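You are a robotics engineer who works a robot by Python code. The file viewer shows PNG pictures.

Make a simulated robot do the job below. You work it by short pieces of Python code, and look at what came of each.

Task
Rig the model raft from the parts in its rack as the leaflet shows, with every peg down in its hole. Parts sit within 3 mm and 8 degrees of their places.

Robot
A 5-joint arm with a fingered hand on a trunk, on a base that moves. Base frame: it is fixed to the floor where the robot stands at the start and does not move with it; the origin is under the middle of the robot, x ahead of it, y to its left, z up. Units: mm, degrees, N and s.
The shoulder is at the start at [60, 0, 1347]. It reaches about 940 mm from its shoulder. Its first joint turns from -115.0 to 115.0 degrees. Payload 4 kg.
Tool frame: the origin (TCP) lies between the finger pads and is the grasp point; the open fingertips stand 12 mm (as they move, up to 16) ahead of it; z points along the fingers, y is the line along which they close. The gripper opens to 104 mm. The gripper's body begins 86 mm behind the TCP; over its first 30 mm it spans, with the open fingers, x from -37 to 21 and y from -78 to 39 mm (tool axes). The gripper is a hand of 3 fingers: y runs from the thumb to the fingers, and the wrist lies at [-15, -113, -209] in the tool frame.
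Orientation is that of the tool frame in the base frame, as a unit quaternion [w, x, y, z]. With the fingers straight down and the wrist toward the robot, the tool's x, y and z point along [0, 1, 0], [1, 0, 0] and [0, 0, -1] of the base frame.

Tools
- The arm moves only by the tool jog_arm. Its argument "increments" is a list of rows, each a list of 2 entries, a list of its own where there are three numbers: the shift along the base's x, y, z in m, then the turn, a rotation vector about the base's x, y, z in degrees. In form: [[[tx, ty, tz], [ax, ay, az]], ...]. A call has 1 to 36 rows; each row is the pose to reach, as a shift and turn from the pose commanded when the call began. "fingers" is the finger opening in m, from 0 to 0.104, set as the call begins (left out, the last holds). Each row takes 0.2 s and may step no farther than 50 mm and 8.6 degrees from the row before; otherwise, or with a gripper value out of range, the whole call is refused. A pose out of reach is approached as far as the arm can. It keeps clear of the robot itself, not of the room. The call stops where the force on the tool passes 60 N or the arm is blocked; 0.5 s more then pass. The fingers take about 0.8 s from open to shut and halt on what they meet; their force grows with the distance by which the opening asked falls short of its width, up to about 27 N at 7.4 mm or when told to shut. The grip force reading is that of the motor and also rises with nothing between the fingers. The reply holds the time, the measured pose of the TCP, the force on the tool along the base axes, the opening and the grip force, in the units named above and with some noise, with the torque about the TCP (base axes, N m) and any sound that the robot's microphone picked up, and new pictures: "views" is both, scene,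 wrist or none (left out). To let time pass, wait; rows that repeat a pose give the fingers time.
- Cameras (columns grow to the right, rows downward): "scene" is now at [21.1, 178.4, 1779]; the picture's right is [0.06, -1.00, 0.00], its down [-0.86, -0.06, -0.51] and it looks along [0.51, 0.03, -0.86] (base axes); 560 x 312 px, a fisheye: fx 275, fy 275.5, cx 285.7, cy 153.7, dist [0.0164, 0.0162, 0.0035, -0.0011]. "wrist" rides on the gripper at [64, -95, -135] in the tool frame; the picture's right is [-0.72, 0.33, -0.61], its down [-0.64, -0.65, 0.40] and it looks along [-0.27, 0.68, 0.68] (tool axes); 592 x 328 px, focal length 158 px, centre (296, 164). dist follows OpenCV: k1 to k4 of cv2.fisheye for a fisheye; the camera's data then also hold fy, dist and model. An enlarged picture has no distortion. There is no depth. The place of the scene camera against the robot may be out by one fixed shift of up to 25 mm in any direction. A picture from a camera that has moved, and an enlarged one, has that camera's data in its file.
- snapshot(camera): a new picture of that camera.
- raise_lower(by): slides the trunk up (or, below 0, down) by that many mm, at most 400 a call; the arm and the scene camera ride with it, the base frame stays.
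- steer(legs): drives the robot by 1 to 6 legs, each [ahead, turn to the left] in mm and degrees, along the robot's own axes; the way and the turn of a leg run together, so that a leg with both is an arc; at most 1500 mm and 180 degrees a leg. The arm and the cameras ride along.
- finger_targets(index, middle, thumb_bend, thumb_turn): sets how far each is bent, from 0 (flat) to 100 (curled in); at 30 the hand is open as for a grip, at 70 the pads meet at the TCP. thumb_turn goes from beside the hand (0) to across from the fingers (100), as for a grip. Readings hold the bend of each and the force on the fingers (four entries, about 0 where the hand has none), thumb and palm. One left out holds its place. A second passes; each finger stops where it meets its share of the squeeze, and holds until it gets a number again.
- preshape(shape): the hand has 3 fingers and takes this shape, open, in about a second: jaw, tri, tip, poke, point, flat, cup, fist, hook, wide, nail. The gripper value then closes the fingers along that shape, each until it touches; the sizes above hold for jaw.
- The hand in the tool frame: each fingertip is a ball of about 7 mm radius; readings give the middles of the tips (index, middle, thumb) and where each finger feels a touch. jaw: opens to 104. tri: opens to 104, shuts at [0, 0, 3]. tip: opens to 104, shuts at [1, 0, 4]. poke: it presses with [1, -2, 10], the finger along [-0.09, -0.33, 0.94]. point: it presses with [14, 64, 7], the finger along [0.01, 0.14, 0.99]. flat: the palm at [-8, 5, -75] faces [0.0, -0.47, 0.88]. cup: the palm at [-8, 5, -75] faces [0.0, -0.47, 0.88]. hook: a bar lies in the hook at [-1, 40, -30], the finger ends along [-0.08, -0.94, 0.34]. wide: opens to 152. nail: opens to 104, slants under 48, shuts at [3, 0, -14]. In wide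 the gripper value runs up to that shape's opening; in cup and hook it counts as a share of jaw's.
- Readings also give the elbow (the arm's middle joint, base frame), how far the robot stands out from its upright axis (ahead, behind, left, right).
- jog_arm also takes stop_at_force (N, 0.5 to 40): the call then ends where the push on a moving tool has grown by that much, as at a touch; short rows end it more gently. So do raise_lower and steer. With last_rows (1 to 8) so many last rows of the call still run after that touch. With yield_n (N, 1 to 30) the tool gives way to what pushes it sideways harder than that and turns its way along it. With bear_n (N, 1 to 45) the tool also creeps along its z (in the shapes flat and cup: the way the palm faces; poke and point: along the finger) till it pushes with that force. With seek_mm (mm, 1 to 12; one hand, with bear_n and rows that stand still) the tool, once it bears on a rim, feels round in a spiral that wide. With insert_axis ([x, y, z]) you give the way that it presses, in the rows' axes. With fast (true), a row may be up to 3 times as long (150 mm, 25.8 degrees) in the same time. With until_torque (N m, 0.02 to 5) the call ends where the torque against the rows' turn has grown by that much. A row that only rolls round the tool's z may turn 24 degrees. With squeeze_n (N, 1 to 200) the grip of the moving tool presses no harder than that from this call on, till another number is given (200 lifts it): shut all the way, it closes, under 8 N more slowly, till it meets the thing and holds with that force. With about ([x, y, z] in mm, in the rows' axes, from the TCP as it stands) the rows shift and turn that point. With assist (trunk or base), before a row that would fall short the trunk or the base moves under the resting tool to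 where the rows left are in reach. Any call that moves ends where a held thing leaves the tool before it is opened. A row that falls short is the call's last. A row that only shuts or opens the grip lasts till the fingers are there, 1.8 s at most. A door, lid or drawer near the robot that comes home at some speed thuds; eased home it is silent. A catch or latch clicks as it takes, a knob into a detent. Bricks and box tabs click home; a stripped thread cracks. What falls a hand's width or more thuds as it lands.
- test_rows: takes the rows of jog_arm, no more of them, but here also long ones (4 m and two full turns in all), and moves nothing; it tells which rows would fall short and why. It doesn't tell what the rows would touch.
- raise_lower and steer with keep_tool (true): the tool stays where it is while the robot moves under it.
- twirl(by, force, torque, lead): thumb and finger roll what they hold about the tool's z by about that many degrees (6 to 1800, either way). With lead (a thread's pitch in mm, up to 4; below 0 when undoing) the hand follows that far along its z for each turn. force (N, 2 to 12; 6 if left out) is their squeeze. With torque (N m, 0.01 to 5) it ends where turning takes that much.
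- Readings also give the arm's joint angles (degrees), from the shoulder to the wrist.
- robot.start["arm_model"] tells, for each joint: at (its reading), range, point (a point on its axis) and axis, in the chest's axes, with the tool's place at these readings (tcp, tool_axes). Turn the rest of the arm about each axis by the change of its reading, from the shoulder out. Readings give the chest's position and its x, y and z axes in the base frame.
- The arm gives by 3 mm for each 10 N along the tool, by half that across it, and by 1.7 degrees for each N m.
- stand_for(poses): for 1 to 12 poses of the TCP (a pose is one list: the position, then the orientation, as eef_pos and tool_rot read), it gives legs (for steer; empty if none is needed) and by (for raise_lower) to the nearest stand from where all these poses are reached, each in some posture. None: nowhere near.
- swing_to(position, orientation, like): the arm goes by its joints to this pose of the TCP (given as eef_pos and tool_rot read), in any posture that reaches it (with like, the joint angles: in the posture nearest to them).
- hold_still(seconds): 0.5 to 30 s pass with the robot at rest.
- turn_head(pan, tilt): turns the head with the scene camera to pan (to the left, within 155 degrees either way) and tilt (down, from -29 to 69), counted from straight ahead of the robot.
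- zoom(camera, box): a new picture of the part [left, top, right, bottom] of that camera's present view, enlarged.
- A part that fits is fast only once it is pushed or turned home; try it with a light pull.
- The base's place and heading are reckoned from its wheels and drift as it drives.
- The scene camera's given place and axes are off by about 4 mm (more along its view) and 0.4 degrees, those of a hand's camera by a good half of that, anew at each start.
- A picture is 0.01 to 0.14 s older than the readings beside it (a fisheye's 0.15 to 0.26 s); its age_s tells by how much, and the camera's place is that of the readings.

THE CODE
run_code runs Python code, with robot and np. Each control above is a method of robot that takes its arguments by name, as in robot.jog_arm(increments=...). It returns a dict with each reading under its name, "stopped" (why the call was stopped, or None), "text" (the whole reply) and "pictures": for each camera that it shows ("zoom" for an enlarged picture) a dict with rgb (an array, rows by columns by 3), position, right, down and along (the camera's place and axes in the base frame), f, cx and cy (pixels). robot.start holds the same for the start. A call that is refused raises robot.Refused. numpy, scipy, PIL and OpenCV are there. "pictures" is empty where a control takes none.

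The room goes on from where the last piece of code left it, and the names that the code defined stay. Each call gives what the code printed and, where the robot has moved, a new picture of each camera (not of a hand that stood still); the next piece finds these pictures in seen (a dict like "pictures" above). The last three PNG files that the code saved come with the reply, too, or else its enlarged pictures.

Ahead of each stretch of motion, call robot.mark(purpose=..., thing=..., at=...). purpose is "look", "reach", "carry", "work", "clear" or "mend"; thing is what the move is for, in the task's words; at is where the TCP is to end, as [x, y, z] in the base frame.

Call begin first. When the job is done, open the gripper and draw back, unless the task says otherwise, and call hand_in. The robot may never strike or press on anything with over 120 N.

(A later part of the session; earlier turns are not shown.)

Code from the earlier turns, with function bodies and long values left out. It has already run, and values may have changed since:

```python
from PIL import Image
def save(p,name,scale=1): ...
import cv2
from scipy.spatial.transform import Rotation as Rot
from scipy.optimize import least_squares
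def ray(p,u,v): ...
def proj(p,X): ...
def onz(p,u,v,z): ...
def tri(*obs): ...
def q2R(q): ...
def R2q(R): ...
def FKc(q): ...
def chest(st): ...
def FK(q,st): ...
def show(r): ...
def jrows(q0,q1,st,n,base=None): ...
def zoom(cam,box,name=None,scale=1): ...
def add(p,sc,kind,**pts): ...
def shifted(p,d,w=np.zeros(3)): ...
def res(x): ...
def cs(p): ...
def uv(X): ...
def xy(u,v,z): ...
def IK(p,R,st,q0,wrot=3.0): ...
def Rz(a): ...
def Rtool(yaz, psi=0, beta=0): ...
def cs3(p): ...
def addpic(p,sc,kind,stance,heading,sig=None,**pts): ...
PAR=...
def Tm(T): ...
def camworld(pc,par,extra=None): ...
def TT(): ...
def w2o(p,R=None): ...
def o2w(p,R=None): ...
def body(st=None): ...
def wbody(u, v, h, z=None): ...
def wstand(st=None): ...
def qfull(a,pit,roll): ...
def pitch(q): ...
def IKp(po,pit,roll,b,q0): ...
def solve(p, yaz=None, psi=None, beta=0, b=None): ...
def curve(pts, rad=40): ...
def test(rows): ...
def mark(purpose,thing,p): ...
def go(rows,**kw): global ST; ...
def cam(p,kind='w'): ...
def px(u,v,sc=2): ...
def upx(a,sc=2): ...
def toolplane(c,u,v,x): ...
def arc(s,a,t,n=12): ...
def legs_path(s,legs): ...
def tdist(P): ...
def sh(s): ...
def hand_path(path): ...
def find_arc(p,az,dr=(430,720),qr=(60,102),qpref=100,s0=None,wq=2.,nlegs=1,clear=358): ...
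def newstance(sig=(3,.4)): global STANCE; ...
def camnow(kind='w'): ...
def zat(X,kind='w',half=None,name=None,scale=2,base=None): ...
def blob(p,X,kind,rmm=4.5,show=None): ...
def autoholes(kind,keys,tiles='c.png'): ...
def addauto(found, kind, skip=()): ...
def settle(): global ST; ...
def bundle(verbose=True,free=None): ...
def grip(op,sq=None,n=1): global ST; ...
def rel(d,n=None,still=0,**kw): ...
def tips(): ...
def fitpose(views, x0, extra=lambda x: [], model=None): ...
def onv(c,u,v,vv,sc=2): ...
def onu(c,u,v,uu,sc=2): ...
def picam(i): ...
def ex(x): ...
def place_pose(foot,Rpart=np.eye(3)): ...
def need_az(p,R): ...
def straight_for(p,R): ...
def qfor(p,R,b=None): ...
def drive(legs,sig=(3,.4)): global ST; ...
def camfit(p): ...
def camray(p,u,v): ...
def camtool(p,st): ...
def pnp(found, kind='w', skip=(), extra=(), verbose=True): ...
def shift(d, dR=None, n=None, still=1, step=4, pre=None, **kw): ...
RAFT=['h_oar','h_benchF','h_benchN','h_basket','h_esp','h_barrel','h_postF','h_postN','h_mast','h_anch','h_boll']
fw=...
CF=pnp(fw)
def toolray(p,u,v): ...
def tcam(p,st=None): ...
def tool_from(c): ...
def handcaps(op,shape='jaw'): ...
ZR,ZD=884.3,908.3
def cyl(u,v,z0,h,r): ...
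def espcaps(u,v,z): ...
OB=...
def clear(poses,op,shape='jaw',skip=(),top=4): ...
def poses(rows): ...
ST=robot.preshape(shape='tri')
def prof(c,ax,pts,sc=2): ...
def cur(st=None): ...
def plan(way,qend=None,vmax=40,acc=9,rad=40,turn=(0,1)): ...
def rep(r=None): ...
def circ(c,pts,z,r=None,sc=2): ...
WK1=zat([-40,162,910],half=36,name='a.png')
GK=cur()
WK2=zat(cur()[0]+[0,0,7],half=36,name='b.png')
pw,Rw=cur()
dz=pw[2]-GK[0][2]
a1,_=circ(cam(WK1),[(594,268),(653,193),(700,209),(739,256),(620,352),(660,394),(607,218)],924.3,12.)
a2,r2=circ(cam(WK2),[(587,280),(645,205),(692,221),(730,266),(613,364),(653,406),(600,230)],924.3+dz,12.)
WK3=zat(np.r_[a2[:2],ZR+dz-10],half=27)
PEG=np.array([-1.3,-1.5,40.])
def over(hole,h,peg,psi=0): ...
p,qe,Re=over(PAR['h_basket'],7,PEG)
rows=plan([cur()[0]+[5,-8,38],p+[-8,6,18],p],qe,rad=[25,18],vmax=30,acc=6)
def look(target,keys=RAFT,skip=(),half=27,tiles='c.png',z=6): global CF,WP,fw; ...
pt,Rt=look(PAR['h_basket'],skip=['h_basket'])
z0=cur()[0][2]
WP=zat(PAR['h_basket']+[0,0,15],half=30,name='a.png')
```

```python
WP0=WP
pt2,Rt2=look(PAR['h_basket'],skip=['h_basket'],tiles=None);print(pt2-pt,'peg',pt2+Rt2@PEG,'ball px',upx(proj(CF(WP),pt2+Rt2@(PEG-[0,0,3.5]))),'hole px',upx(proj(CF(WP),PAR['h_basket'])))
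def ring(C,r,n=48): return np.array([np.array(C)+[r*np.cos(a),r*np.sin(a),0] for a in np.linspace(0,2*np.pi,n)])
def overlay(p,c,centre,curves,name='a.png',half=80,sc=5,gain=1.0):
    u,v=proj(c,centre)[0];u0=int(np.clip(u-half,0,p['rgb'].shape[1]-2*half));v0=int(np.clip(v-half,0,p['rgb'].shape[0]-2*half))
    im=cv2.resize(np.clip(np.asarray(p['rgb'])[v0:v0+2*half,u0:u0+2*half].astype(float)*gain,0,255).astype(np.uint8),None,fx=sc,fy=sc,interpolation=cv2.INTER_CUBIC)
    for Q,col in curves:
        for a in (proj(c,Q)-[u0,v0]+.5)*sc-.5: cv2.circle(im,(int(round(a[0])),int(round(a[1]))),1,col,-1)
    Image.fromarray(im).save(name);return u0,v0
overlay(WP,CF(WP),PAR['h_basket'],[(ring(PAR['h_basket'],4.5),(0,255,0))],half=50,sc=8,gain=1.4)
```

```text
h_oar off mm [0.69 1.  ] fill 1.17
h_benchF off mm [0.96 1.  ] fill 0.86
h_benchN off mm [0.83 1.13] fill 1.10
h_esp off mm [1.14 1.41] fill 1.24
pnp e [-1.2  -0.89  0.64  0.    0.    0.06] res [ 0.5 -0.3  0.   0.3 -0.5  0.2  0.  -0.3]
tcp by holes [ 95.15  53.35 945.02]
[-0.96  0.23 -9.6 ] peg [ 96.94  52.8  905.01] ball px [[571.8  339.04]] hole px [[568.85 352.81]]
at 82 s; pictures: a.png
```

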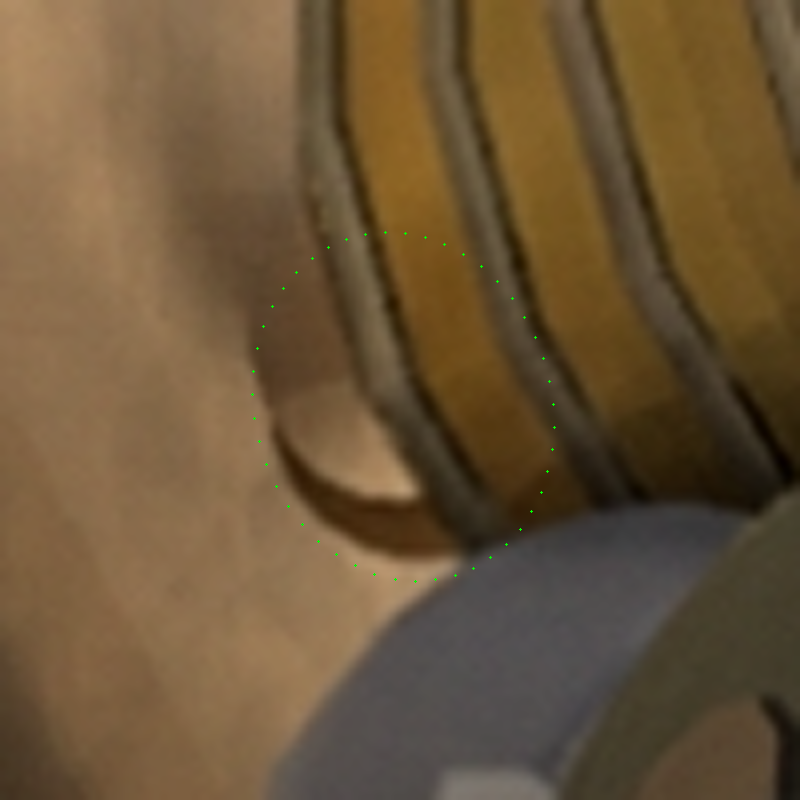

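```python
z0=cur()[0][2]
shift([1.3,-0.8,-21],pre=[[1.3,-0.8,0]],step=2,still=1,stop_at_force=3);tips();print('went',cur()[0][2]-z0)
pt2,Rt2=look(PAR['h_basket'],skip=['h_basket'],tiles=None,z=15,half=32);print('peg',pt2+Rt2@PEG)
```

```text
t 82.9 stop: stopped in row 3: the force on the tool changed by as much as was asked; the commanded pose now lies on the row's line, as far along as the tool got | pos [ 97.05  52.74 945.73] (eef [ 98.39  49.32 943.6 ] ) yaz 116.40 z [-0.    0.01 -1.  ] F [-0.23 -0.22  1.1 ] T [0.02 0.01 0.01] open 28.0 grip 7.8 q [61.1, 37.1, 0.0, 106.6, 0.0, -0.9, 0.0]
  * touch: [[7.0, 15.0, 4.2], [-6.3, 14.5, 3.2], [0.4, -20.0, 3.0]]
  * stopped in row 3: the force on the tool changed by as much as was asked; the commanded pose now lies on the row's line, as far along as the tool got
   tips [[8.8, 19.5, 3.7], [-7.5, 20.4, 2.9], [1.1, -24.9, 3.4]] ff [5.3, 4.3, 0.1, 0.0, 8.2, 0.0] touch [[7.0, 15.0, 4.2], [-6.3, 14.5, 3.2], [0.4, -20.0, 3.0]]
went -0.10629179629620467
h_oar off mm [-0.32 -0.28] fill 1.17
h_benchF off mm [ 0.09 -0.07] fill 0.87
h_benchN off mm [-0.21  0.1 ] fill 1.10
h_esp off mm [0.25 0.59] fill 1.24
pnp e [-0.57  0.14  1.15 -0.01  0.01  0.02] res [ 0.5  0.  -0.   0.1 -0.5  0.1  0.1 -0.2]
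tcp by holes [ 96.86  53.2  944.56]
peg [ 98.64  52.65 904.55]
at 83 s; pictures: scene, wrist, a.png
```

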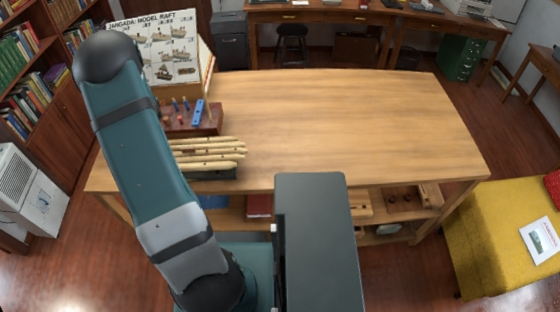

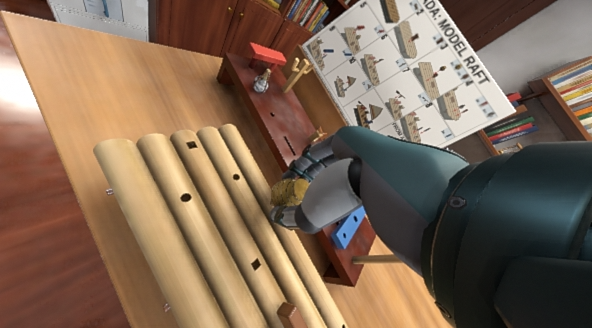

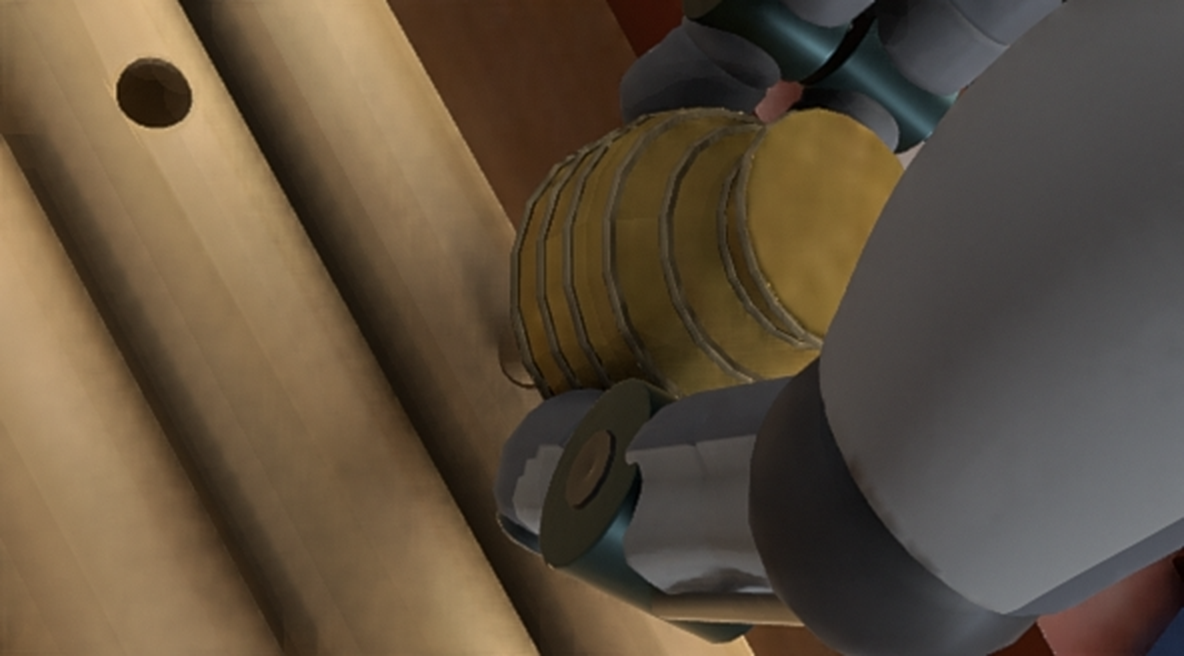

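```python
WP=zat(PAR['h_basket'],half=27)
overlay(WP,CF(WP),PAR['h_basket'],[(ring(PAR['h_basket'],4.3),(0,255,0))],half=40,sc=12,gain=1.7)
ZP=zat(PAR['h_basket']+[0,0,10],'s',half=24,name='b.png')
print(camray(WP0,504,283),camray(WK2,380,355))
```

```text
[-28.17  35.76] [-28.44  34.72]
at 83 s; pictures: a.png, b.png
```

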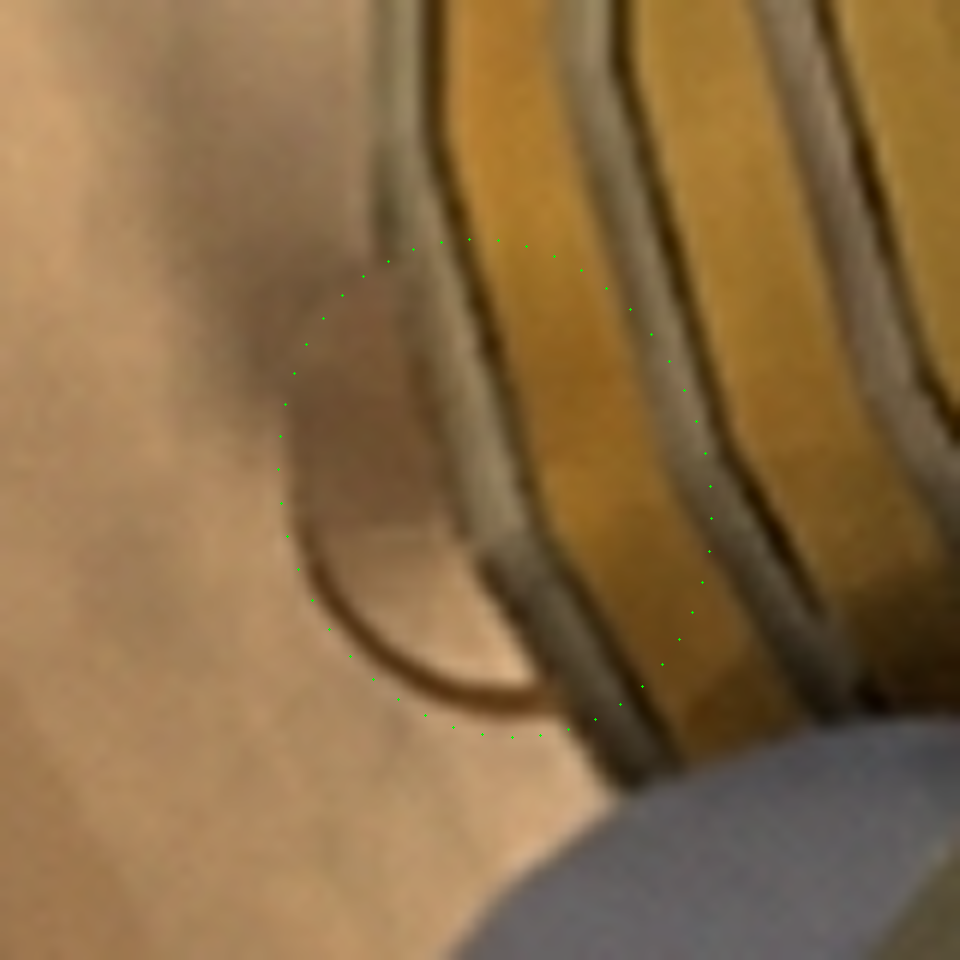

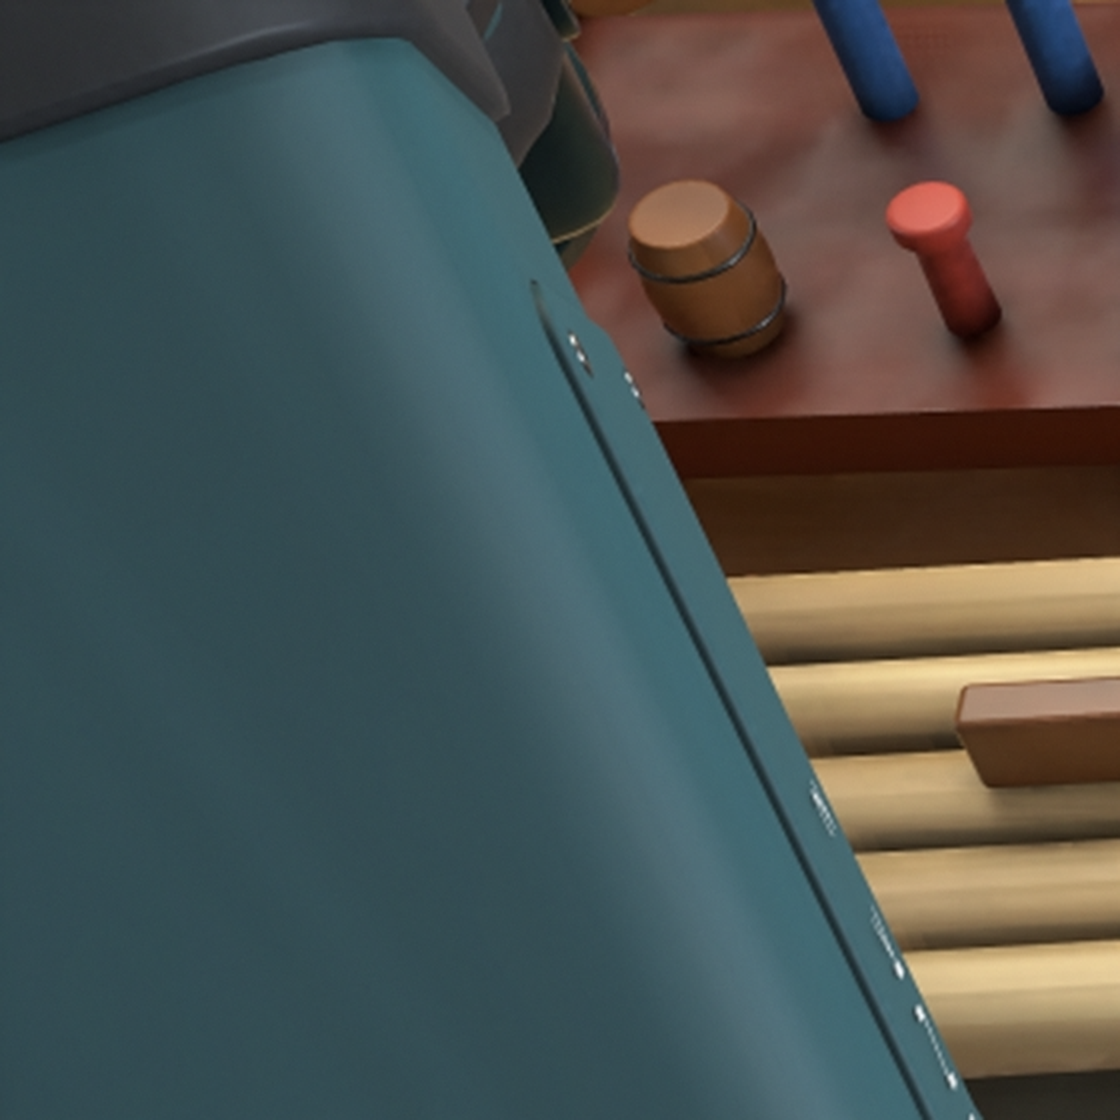

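```python
z0=cur()[0][2]
shift([0.45,0,-20],pre=[[0.45,0,-0.3]],step=1.5,still=1,stop_at_force=6);tips();print('went',cur()[0][2]-z0)
pt2,Rt2=look(PAR['h_basket'],skip=['h_basket'],tiles=None,z=15,half=32);print('peg',pt2+Rt2@PEG)
```

```text
t 86.2 stop: None | pos [ 96.56  53.28 924.85] (eef [ 99.14  49.03 924.4 ] ) yaz 116.38 z [-0.    0.01 -1.  ] F [0.75 2.89 2.5 ] T [0.05 0.02 0.  ] open 28.4 grip 8.3 q [61.0, 39.6, 0.0, 106.5, 0.0, -3.4, 0.1]
  * touch: [[7.3, 16.3, 3.7], [-6.1, 16.4, 4.2], [0.4, -18.1, 3.0]]
   tips [[8.8, 19.6, 3.7], [-7.5, 21.1, 3.7], [-0.1, -23.9, 3.4]] ff [5.3, 5.8, 0.0, 0.1, 7.8, 0.0] touch [[7.3, 16.3, 3.7], [-6.1, 16.4, 4.2], [0.4, -18.1, 3.0]]
went -20.885306250522376
h_oar off mm [ 0.45 -0.07] fill 1.11
h_benchF off mm [ 0.43 -0.2 ] fill 0.80
h_benchN off mm [ 0.58 -0.22] fill 1.05
h_esp off mm [ 0.41 -0.25] fill 1.18
pnp e [-0.37  0.19 -0.22  0.01 -0.    0.01] res [ 0.4 -0.2  0.1  0.3 -0.5  0.3  0.1 -0.3]
tcp by holes [ 96.52  52.85 924.7 ]
peg [ 98.29  52.34 884.69]
at 86 s; pictures: scene, wrist, a.png
```

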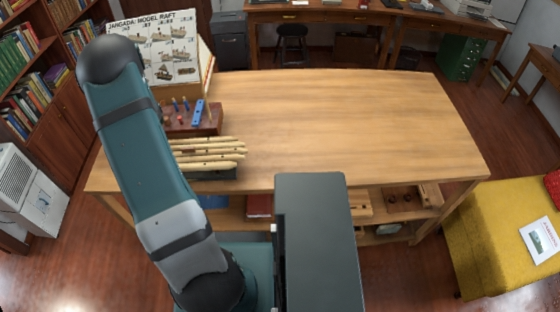

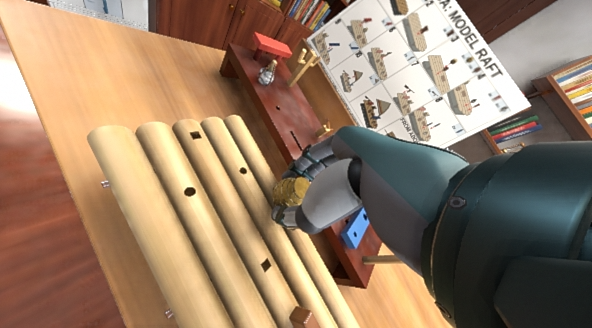

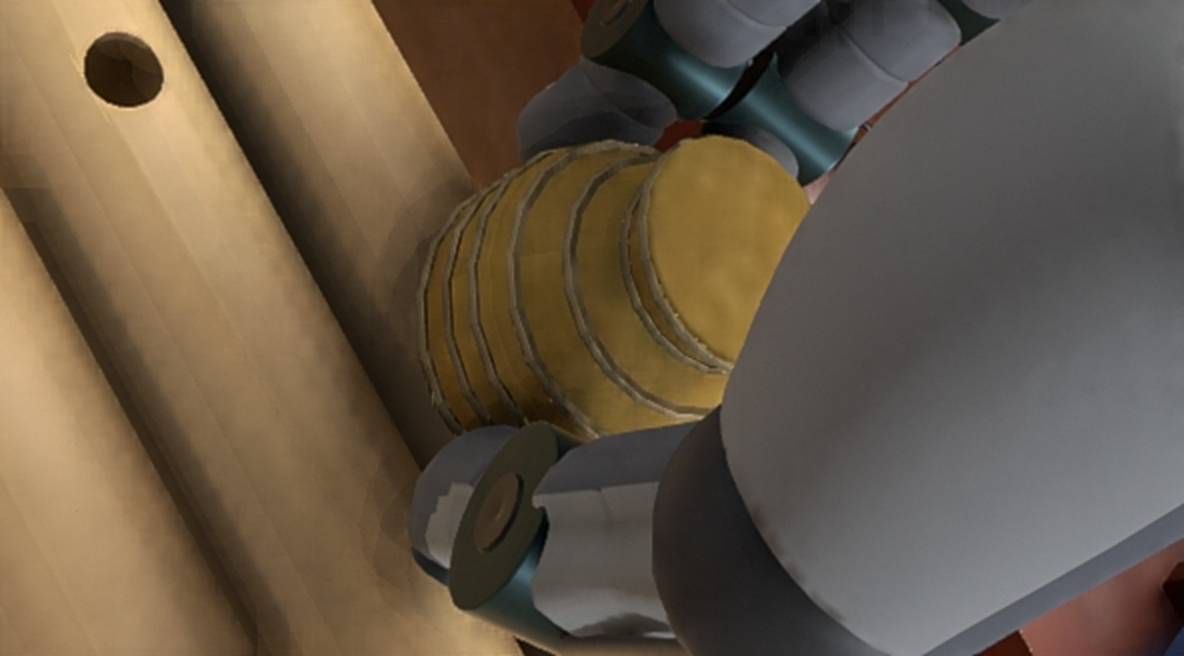

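```python
OB['basket']=cyl(98,52,ZD,40,18)
mark('clear','basket',cur()[0]);grip(0.050)
pre=np.array([94.2,158.6,940.]);qe,Re,yz,e=solve(pre,psi=0)
rows=plan([cur()[0]+[0,0,58],pre+[0,0,42],pre],qe,rad=28,vmax=30,acc=7);clear(poses(rows)[5:],50)
mark('reach','barrel',pre);go(rows+[rows[-1]],fingers=0.046)
WP=zat([94,158,910],half=32,name='a.png');WQ=zat([98,52,930],half=45,name='b.png')
```

```text
t 87.4 stop: None | pos [ 96.26  52.24 924.59] (eef [ 99.    47.29 923.7 ] ) yaz 116.39 z [-0.    0.01 -1.  ] F [0.78 0.6  0.3 ] T [ 0.02 -0.01  0.01] open 50.3 grip 0.0 q [61.0, 39.6, 0.0, 106.5, 0.0, -3.3, 0.1]
tips [[8.6, 31.5, 4.6], [-8.3, 31.4, 4.6], [0.4, -33.4, 3.2]] ff [0.0, 0.0, 0.0, 0.1, 0.1, 0.0] touch None
rows 10 ikerr 0.0 qmin [61. 35. 82. -3. -0.] qmax [ 65.  50. 107.  13.   0.]
clear [('basket', (6.8, 'thumb')), ('barrel', (18.1, 'thumb')), ('post1', (28.4, 'middle')), ('oar', (30.4, 'index'))]
t 89.8 stop: None | pos [ 94.54 157.93 941.19] (eef [ 95.52 154.85 939.3 ] ) yaz 112.73 z [-0.  0. -1.] F [-0.14 -0.04 -0.3 ] T [-0.04 -0.    0.01] open 46.1 grip 0.0 q [64.8, 49.8, 0.0, 82.4, 0.0, 10.7, 0.0]
at 90 s; pictures: scene, wrist, a.png, b.png
```

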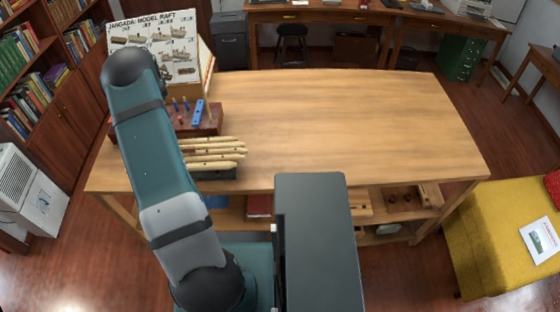

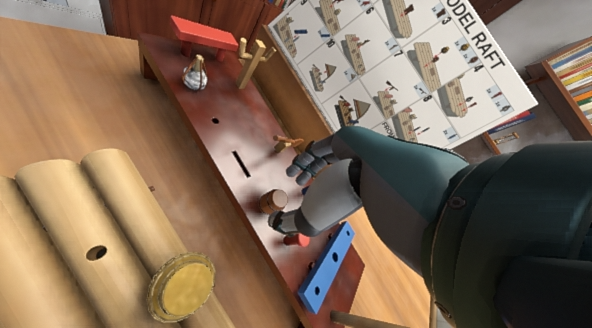

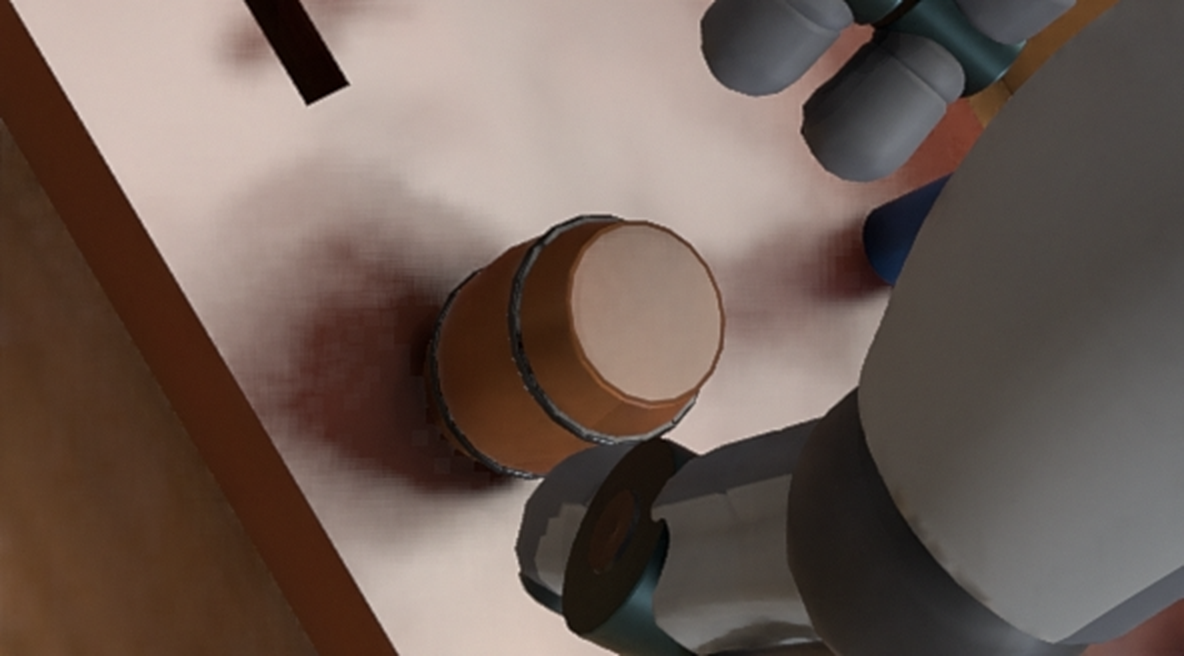

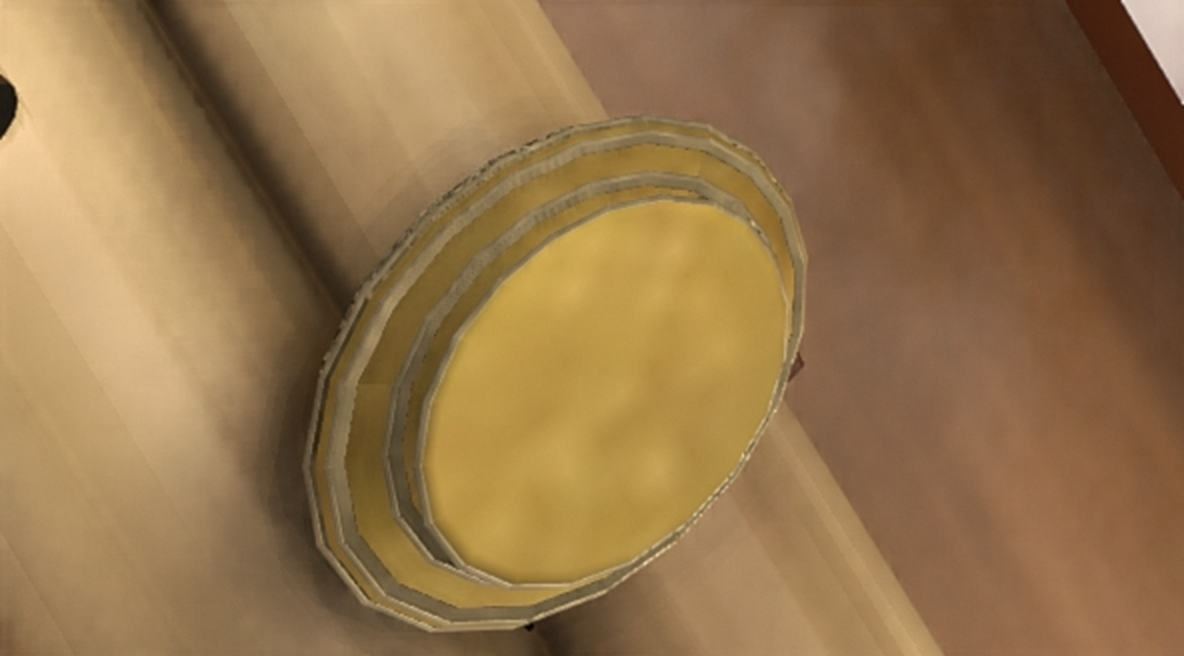

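```python
fw=autoholes('w',['h_benchF','bbF','bbM','bbN'],None);CF=pnp(fw);pt,Rt=tool_from(CF(WP));print(pt)
for z in (946,948,950): print(z,circ(CF(WQ),[(424,450),(470,320),(560,235),(670,199),(760,240),(785,330),(690,522),(560,584),(450,555)],z)[0])
a,r=circ(CF(WP),[(572,300),(600,234),(637,222),(690,246),(722,322),(700,385),(657,403),(597,372)],920.6);print(a,r)
pg=np.r_[a[:2],905.5]+Rt@[0.3,1,0];d=pg-pt;print(d)
mark('reach','barrel',pg);shift(d,step=7,pre=[[d[0],d[1],-8]]);tips()
grip(0,8)
WP1=zat(cur()[0]+[0,0,-5],half=32,name='a.png');GK=cur()
```

```text
bbF off mm [0.68 1.12] fill 0.64
bbM off mm [0.44 1.35] fill 0.77
bbN off mm [0.35 1.43] fill 0.89
pnp e [-0.14 -0.68  0.86  0.01 -0.04 -0.01] res [-0.3  0.2  0.3 -0.4 -0.   0.1]
[ 93.79 158.67 940.74]
946 [98.93 51.82 12.29]
948 [98.53 51.73 12.1 ]
950 [98.13 51.65 11.92]
[ 94.34 159.27  10.57] [-0.2   0.05  0.09  0.04 -0.16  0.02  0.12  0.05]
[ -0.12   1.41 -35.24]
t 91.3 stop: None | pos [ 94.48 158.88 904.26] (eef [ 96.6  156.65 904.1 ] ) yaz 112.69 z [ 0.  0. -1.] F [-0.35  0.41 -1.3 ] T [ 0.   -0.01  0.02] open 46.1 grip 0.1 q [64.8, 53.8, 0.0, 81.3, 0.0, 7.8, 0.0]
   tips [[8.6, 29.5, 5.0], [-9.3, 29.7, 3.8], [-0.1, -31.6, 3.4]] ff [0.1, 0.1, 0.1, 0.0, 0.0, 0.0] touch None
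t 92.8 stop: None | pos [ 94.52 158.99 904.38] (eef [ 96.65 156.74 904.2 ] ) yaz 112.68 z [ 0.  0. -1.] F [0.58 0.03 0.  ] T [0.03 0.01 0.01] open 21.5 grip 7.8 q [64.8, 53.8, 0.0, 81.4, 0.0, 7.7, 0.0]
tips [[8.7, 16.8, 4.5], [-8.9, 18.2, 4.6], [-0.2, -20.0, 3.6]] ff [2.6, 3.0, 0.0, 0.0, 5.4, 0.0] touch [[6.4, 11.4, 2.7], [-6.3, 13.2, 2.9], [-0.1, -14.1, 1.7]]
at 93 s; pictures: scene, wrist, a.png
```

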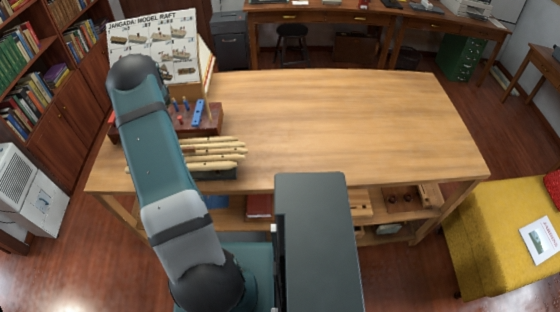

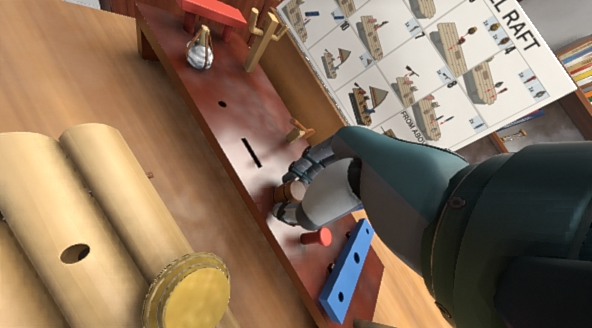

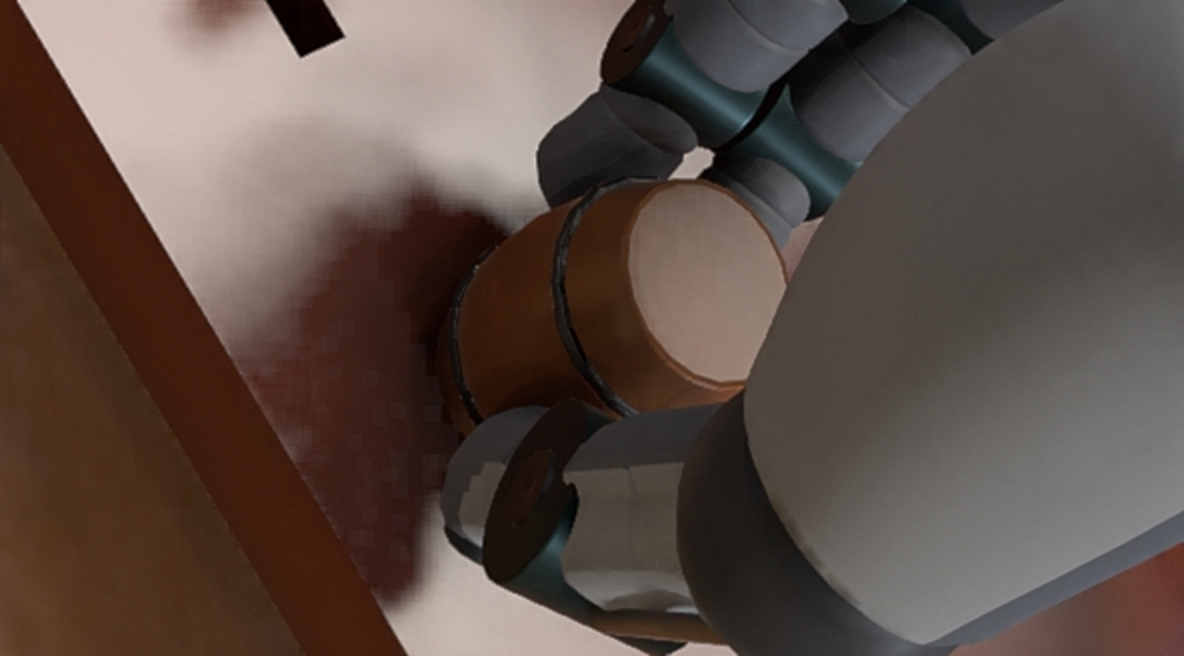

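```python
TCH=[]
def ytouch(r):
    t=ST.get('touch')
    if t and all(x is not None for x in t):
        A=np.array(t)[:,:2];s=least_squares(lambda x:np.r_[np.linalg.norm(A-x[:2],axis=1)-x[2],(x[2]-r)*.3],[0,0,r]);TCH.append(s.x);print('touch circle',s.x,'mean',np.mean(TCH,0))
ytouch(14)
mark('carry','barrel',[168,-52,927]);rel([0,0,26],n=5,stop_at_force=5);ytouch(14)
assert not ST['stopped']
PEG=np.array([0,-0.3,40.5]);p,qe,Re=over(PAR['h_barrel'],5,PEG)
rows=plan([cur()[0]+[8,-10,55],[145,50,990],p+[0,0,28],p],qe,rad=[30,40,22],vmax=32,acc=6);clear(poses(rows),22,skip=['barrel'])
go(rows+[rows[-1]]);ytouch(14)
pt,Rt=look(PAR['h_barrel'],skip=['h_barrel']);print('peg',pt+Rt@PEG,'ball px',upx(proj(CF(WP),pt+Rt@(PEG-[0,0,3.5]))),'hole px',upx(proj(CF(WP),PAR['h_barrel'])))
```

```text
touch circle [-1.71 -0.11 14.08] mean [-1.71 -0.11 14.08]
t 94.4 stop: None | pos [ 95.23 158.57 932.13] (eef [ 96.84 155.62 931.1 ] ) yaz 112.58 z [ 0.  0. -1.] F [-0.57 -1.28  0.3 ] T [ 0.05  0.02 -0.02] open 21.1 grip 7.7 q [64.8, 50.7, 0.0, 82.2, 0.0, 10.0, 0.0]
  * touch: [[6.9, 11.9, 3.5], [-5.5, 13.1, 3.8], [0.0, -14.5, 2.3]]
touch circle [-0.53 -0.26 14.24] mean [-1.12 -0.18 14.16]
rows 14 ikerr 0.0 qmin [ 63.  20.  83. -12.  -0.] qmax [ 65.  50. 132.  12.  -0.]
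clear [('cb', (30.9, 'middle')), ('basket', (32.7, 'index')), ('post1', (32.8, 'middle')), ('deck', (33.5, 'index'))]
t 97.7 stop: None | pos [167.55 -50.6  953.06] (eef [169.2  -53.42 950.9 ] ) yaz 114.42 z [ 0.  0. -1.] F [ 0.41  0.35 -0.1 ] T [ 0.01 -0.02  0.03] open 21.1 grip 7.7 q [63.3, 22.9, 0.0, 131.9, 0.0, -11.9, -0.3]
  * touch: [[7.0, 11.9, 2.5], [-4.8, 12.7, 2.8], [-0.4, -13.9, 2.3]]
touch circle [ 0.26 -0.13 13.8 ] mean [-0.66 -0.17 14.04]
h_oar off mm [-0.46 -0.94] fill 0.79
h_benchF off mm [-0.22 -0.72] fill 0.58
h_benchN off mm [-0.28 -0.75] fill 0.71
h_esp off mm [-0.24 -0.34] fill 0.79
h_postF off mm [0.04 0.06] fill 0.55
h_postN off mm [-0.04  0.18] fill 0.78
h_mast off mm [-0.12  0.19] fill 0.84
h_anch off mm [0.01 0.34] fill 0.71
h_boll off mm [0.08 0.47] fill 0.66
pnp e [-0.08  0.42  0.92  0.    0.04 -0.05] res [ 0.4  0.1 -0.   0.1 -0.5  0.2  0.3 -0.2 -0.  -0.2 -0.4  0.4  0.4 -0.4 -0.   0.2 -0.  -0.2]
tcp by holes [167.91 -50.01 952.32]
peg [168.14 -50.19 911.81] ball px [[613.23 311.53]] hole px [[565.39 335.39]]
at 98 s; pictures: scene, wrist, c.png, a.png
```

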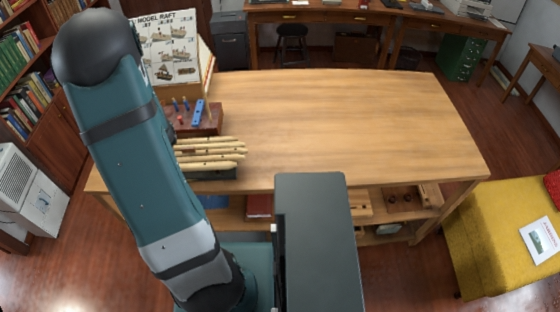

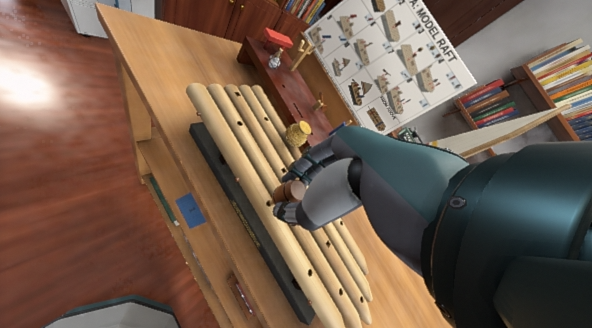

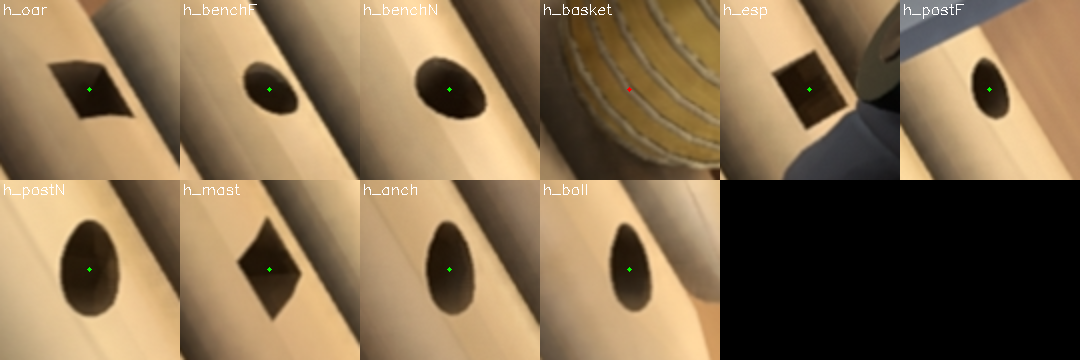

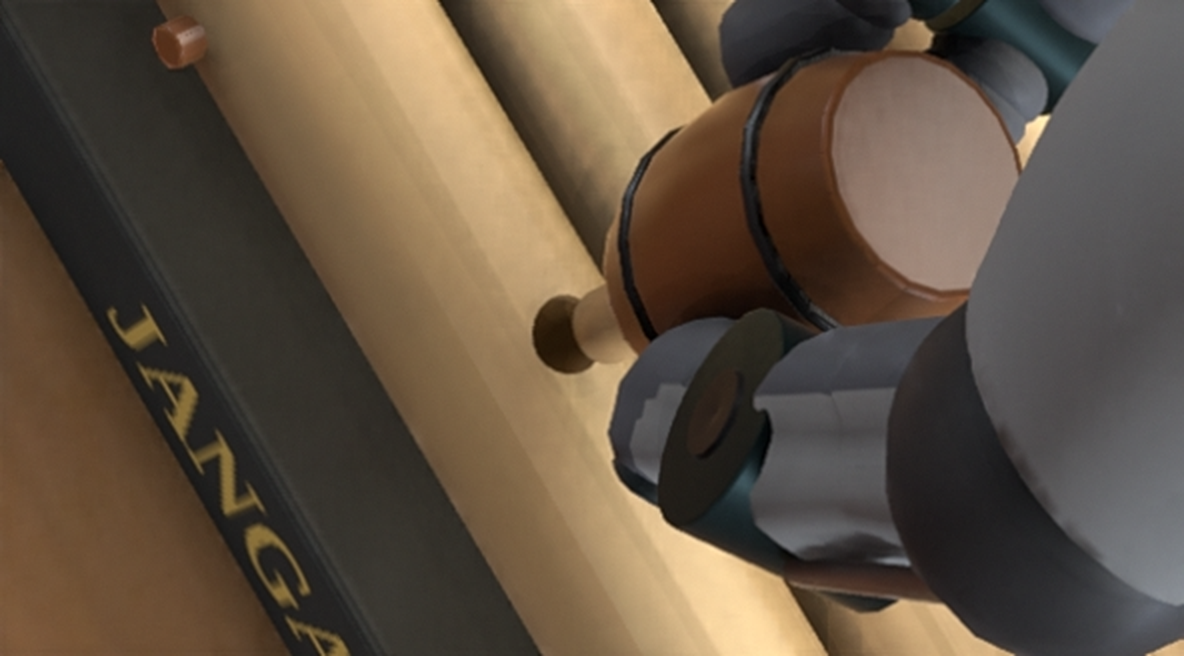

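```python
U0,V0=overlay(WP,CF(WP),PAR['h_barrel']+[0,0,6],[],half=40,sc=10,gain=1.2);print(U0,V0)
```

```text
256 120
at 98 s; pictures: a.png
```

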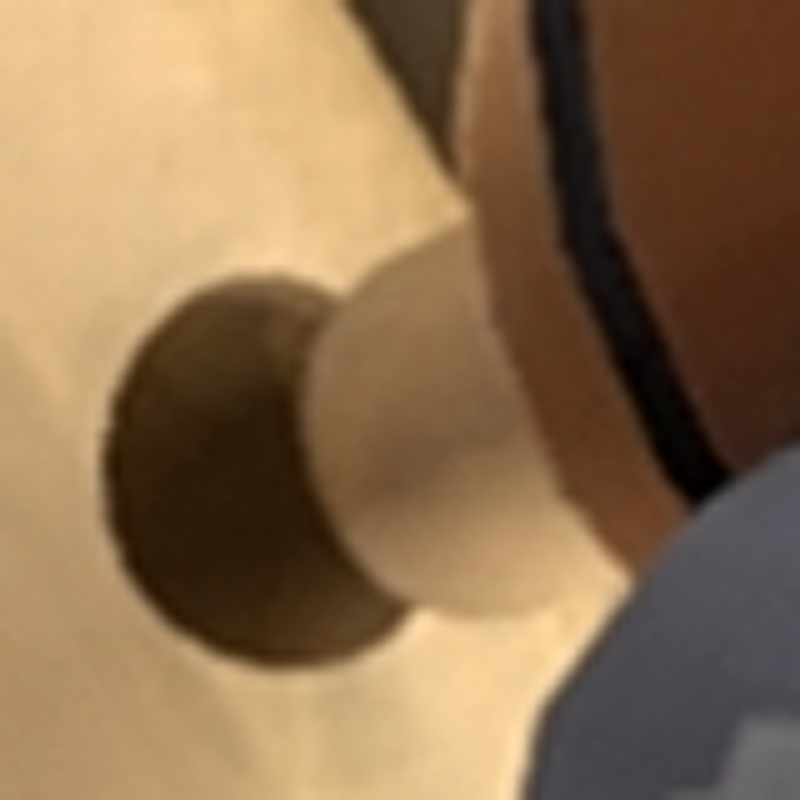

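```python
def crop_pts(pts,o,sc): return [((u+.5)/sc-.5+o[0],(v+.5)/sc-.5+o[1]) for u,v in pts]
def sdf_cyl(P,r,z0,z1,rho):
    q=np.c_[np.hypot(P[:,0],P[:,1])-(r-rho),np.abs(P[:,2]-(z0+z1)/2)-((z1-z0)/2-rho)]
    return np.linalg.norm(np.maximum(q,0),axis=1)+np.minimum(q.max(1),0)-rho
def sil(c,pts,pos,R,sdf):
    out=[]
    for u,v in pts:
        o,d=ray(c,u,v);o=R.T@(o-pos);d=R.T@d;t0=-(o[:2]@d[:2])/(d[:2]@d[:2]);t=t0+np.linspace(-30,30,241)
        s=sdf(o+t[:,None]*d);j=s.argmin();t=t[j]+np.linspace(-.3,.3,13);out.append(sdf(o+t[:,None]*d).min())
    return np.array(out)
def rim(c,pts,pos,R,z,r):
    out=[]
    for u,v in pts:
        o,d=ray(c,u,v);o=R.T@(o-pos);d=R.T@d;X=o+d*(z-o[2])/d[2];out.append(np.hypot(X[0],X[1])-r)
    return np.array(out)
def fitround(c,pegpts,other,pt,Rt,ty,zt,L=22,sy=.4,sz=1.2,rp=None):
    # part frame: origin at the shoulder of the peg; ty: axis y in the tool at the touches, zt: shoulder z in the tool
    def f(x):
        R=Rot.from_rotvec([x[3],x[4],0],degrees=True).as_matrix();pos=x[:3]
        ax=Rt.T@R[:,2];o=Rt.T@(pos-pt);X=o+ax*(3-o[2])/ax[2]
        return np.r_[sil(c,pegpts,pos,R,lambda P:sdf_cyl(P,x[5],-x[7],10,x[6]))/.12,other(pos,R)/.15,(X[1]-ty)/sy,(o[2]-zt)/sz,(x[5]-3.9)/.15,(x[6]-2.)/(rp or 1.),(x[7]-L)/.6,x[3:5]/4]
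    s=least_squares(f,np.r_[pt+Rt@[0,ty,zt],0,0,3.9,2,L]);x=s.x;R=Rot.from_rotvec([x[3],x[4],0],degrees=True).as_matrix();tip=x[:3]-R[:,2]*x[7]
    cov=np.linalg.inv(s.jac.T@s.jac)
    print('shoulder',x[:3],'tilt',x[3:5],'r,rho,L',x[5:],'tip',tip,'in tool',Rt.T@(tip-pt),'\n sd',np.sqrt(np.diag(cov)),'res',s.fun.round(1));return tip,R,x
c=CF(WP)
pegpts=crop_pts([(465,217),(400,252),(345,295),(308,360),(300,420),(315,490),(350,550),(410,603),(480,620),(540,608)],(U0,V0),10)
toppts=[px(*a) for a in [(832,140),(850,80),(905,53),(960,72),(1003,122),(1019,170),(945,291),(885,262),(843,200)]]
tip,Rp,x=fitround(c,pegpts,lambda pos,R:rim(c,toppts,pos,R,36.3,10.55),pt,Rt,-0.2,19)
```

```text
shoulder [168.97 -49.77 931.33] tilt [ 0.04 -0.72] r,rho,L [ 3.99  2.76 21.42] tip [169.24 -49.76 909.91] in tool [-1.17 -0.37 42.41] 
 sd [0.08 0.43 0.37 0.35 0.11 0.06 0.76 0.51] res [ 0.2 -0.1  0.2  0.3 -0.  -0.6 -0.6  0.4  0.5  0.1 -0.5 -0.  -0.1  0.5  0.1 -1.6  0.3 -0.1 -0.3  0.2  1.7  0.6  0.8 -1.   0.  -0.2]
at 98 s; pictures: none, as the robot has not moved
```

```python
z0=cur()[0][2]
shift([-1.3,-2.2,-24],pre=[[-1.3,-2.2,0]],step=2,still=1,stop_at_force=5);tips();print('went',cur()[0][2]-z0)
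pt2,Rt2=look(PAR['h_barrel'],skip=['h_barrel','h_basket'],tiles=None,z=8);print('moved',pt2-pt,'tip',tip+pt2-pt)
```

```text
t 101.0 stop: None | pos [166.96 -53.68 928.11] (eef [169.   -55.92 927.5 ] ) yaz 114.46 z [ 0.  0. -1.] F [-0.33 -0.62  0.  ] T [0.   0.01 0.02] open 5.2 grip 0.0 q [63.0, 27.0, 0.0, 131.9, 0.0, -15.9, 0.0]
  * touch: [-, [-5.6, 9.5, -4.5], [-0.5, -7.3, -6.5]]
   tips [[8.8, 8.7, 4.2], [-8.5, 7.4, 3.6], [0.1, -10.2, 2.5]] ff [0.1, 0.6, 0.1, 0.0, 0.6, 0.1] touch [None, [-5.6, 9.5, -4.5], [-0.5, -7.3, -6.5]]
went -24.953227015162497
h_oar off mm [-0.74  0.37] fill 0.72
h_benchF off mm [-0.4  0.6] fill 0.53
h_benchN off mm [-0.57  0.56] fill 0.65
h_postF off mm [0.4  1.66] fill 0.51
h_postN off mm [0.09 2.02] fill 0.74
h_mast off mm [0.18 1.95] fill 0.78
h_anch off mm [0.44 2.41] fill 0.68
h_boll off mm [0.72 2.65] fill 0.62
pnp e [ 0.32 -0.67  1.47  0.08 -0.02 -0.  ] res [ 0.5  0.  -0.  -0.  -0.4  0.  -0.1 -0.  -0.2  0.7  0.4 -0.6 -0.   0.1 -0.1 -0.3]
tcp by holes [166.24 -52.11 927.61]
moved [ -1.67  -2.09 -24.71] tip [167.57 -51.85 885.2 ]
at 101 s; pictures: scene, wrist, a.png
```

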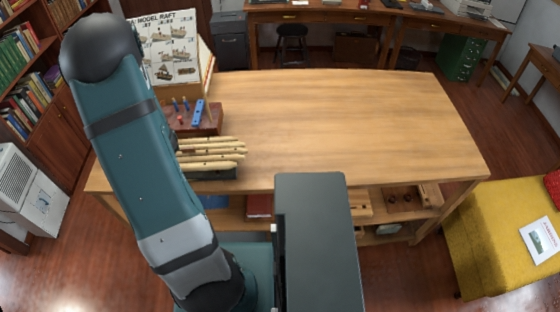

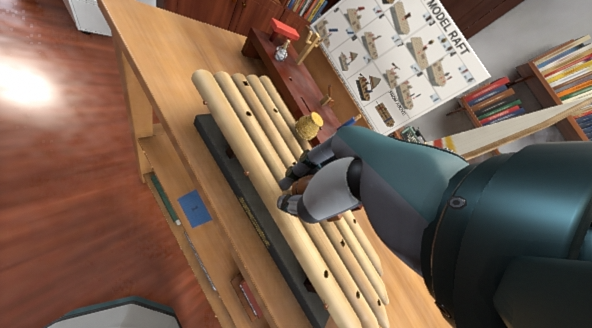

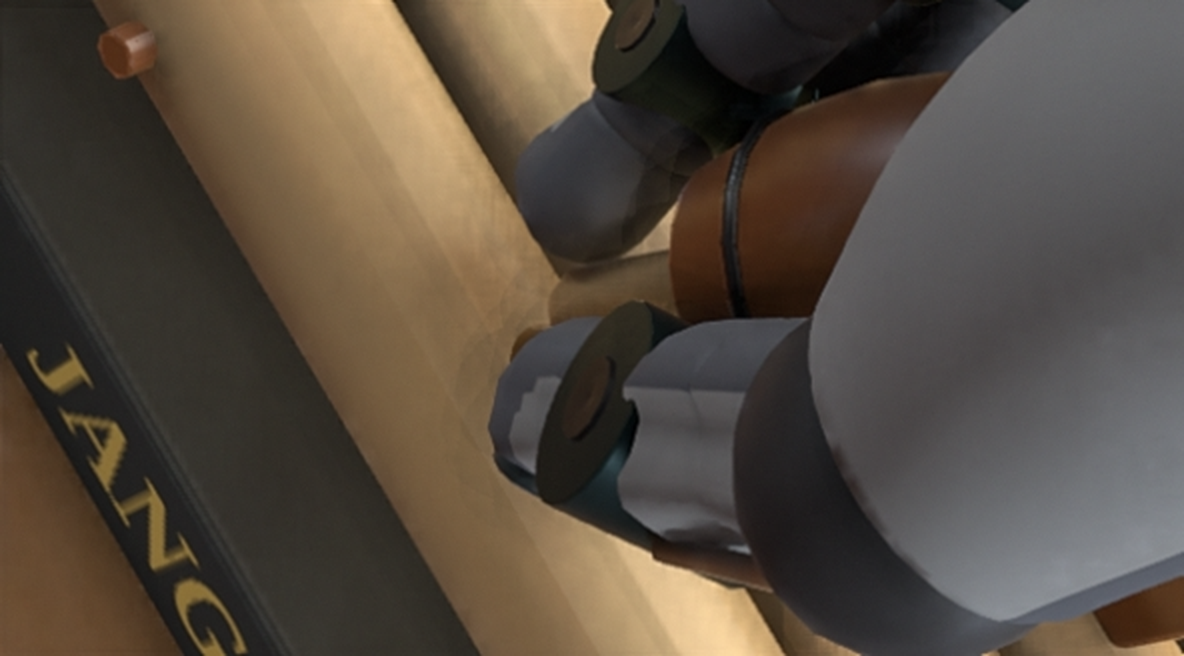

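```python
c=CF(WP)
for z in (910,911,912,914): 
    X=onz(c,*px(585,305),z);print(z,X,Rt2.T@(X-pt2))
U0,V0=overlay(WP,c,PAR['h_barrel']+[0,0,16],[(ring(PAR['h_barrel'],4.2),(0,255,0))],half=100,sc=5,gain=1.8);print(U0,V0)
WQ=zat(pt2+[0,0,15],half=60,name='b.png')
ZP=zat(PAR['h_barrel']+[0,0,20],'s',half=24,name='c.png')
```

```text
910 [165.21 -45.33 910.  ] [-1.85  6.56 17.62]
911 [165.1  -46.11 911.  ] [-1.43  5.91 16.62]
912 [164.99 -46.89 912.  ] [-1.01  5.25 15.62]
914 [164.76 -48.44 914.  ] [-0.16  3.93 13.62]
219 61
at 101 s; pictures: a.png, b.png, c.png
```

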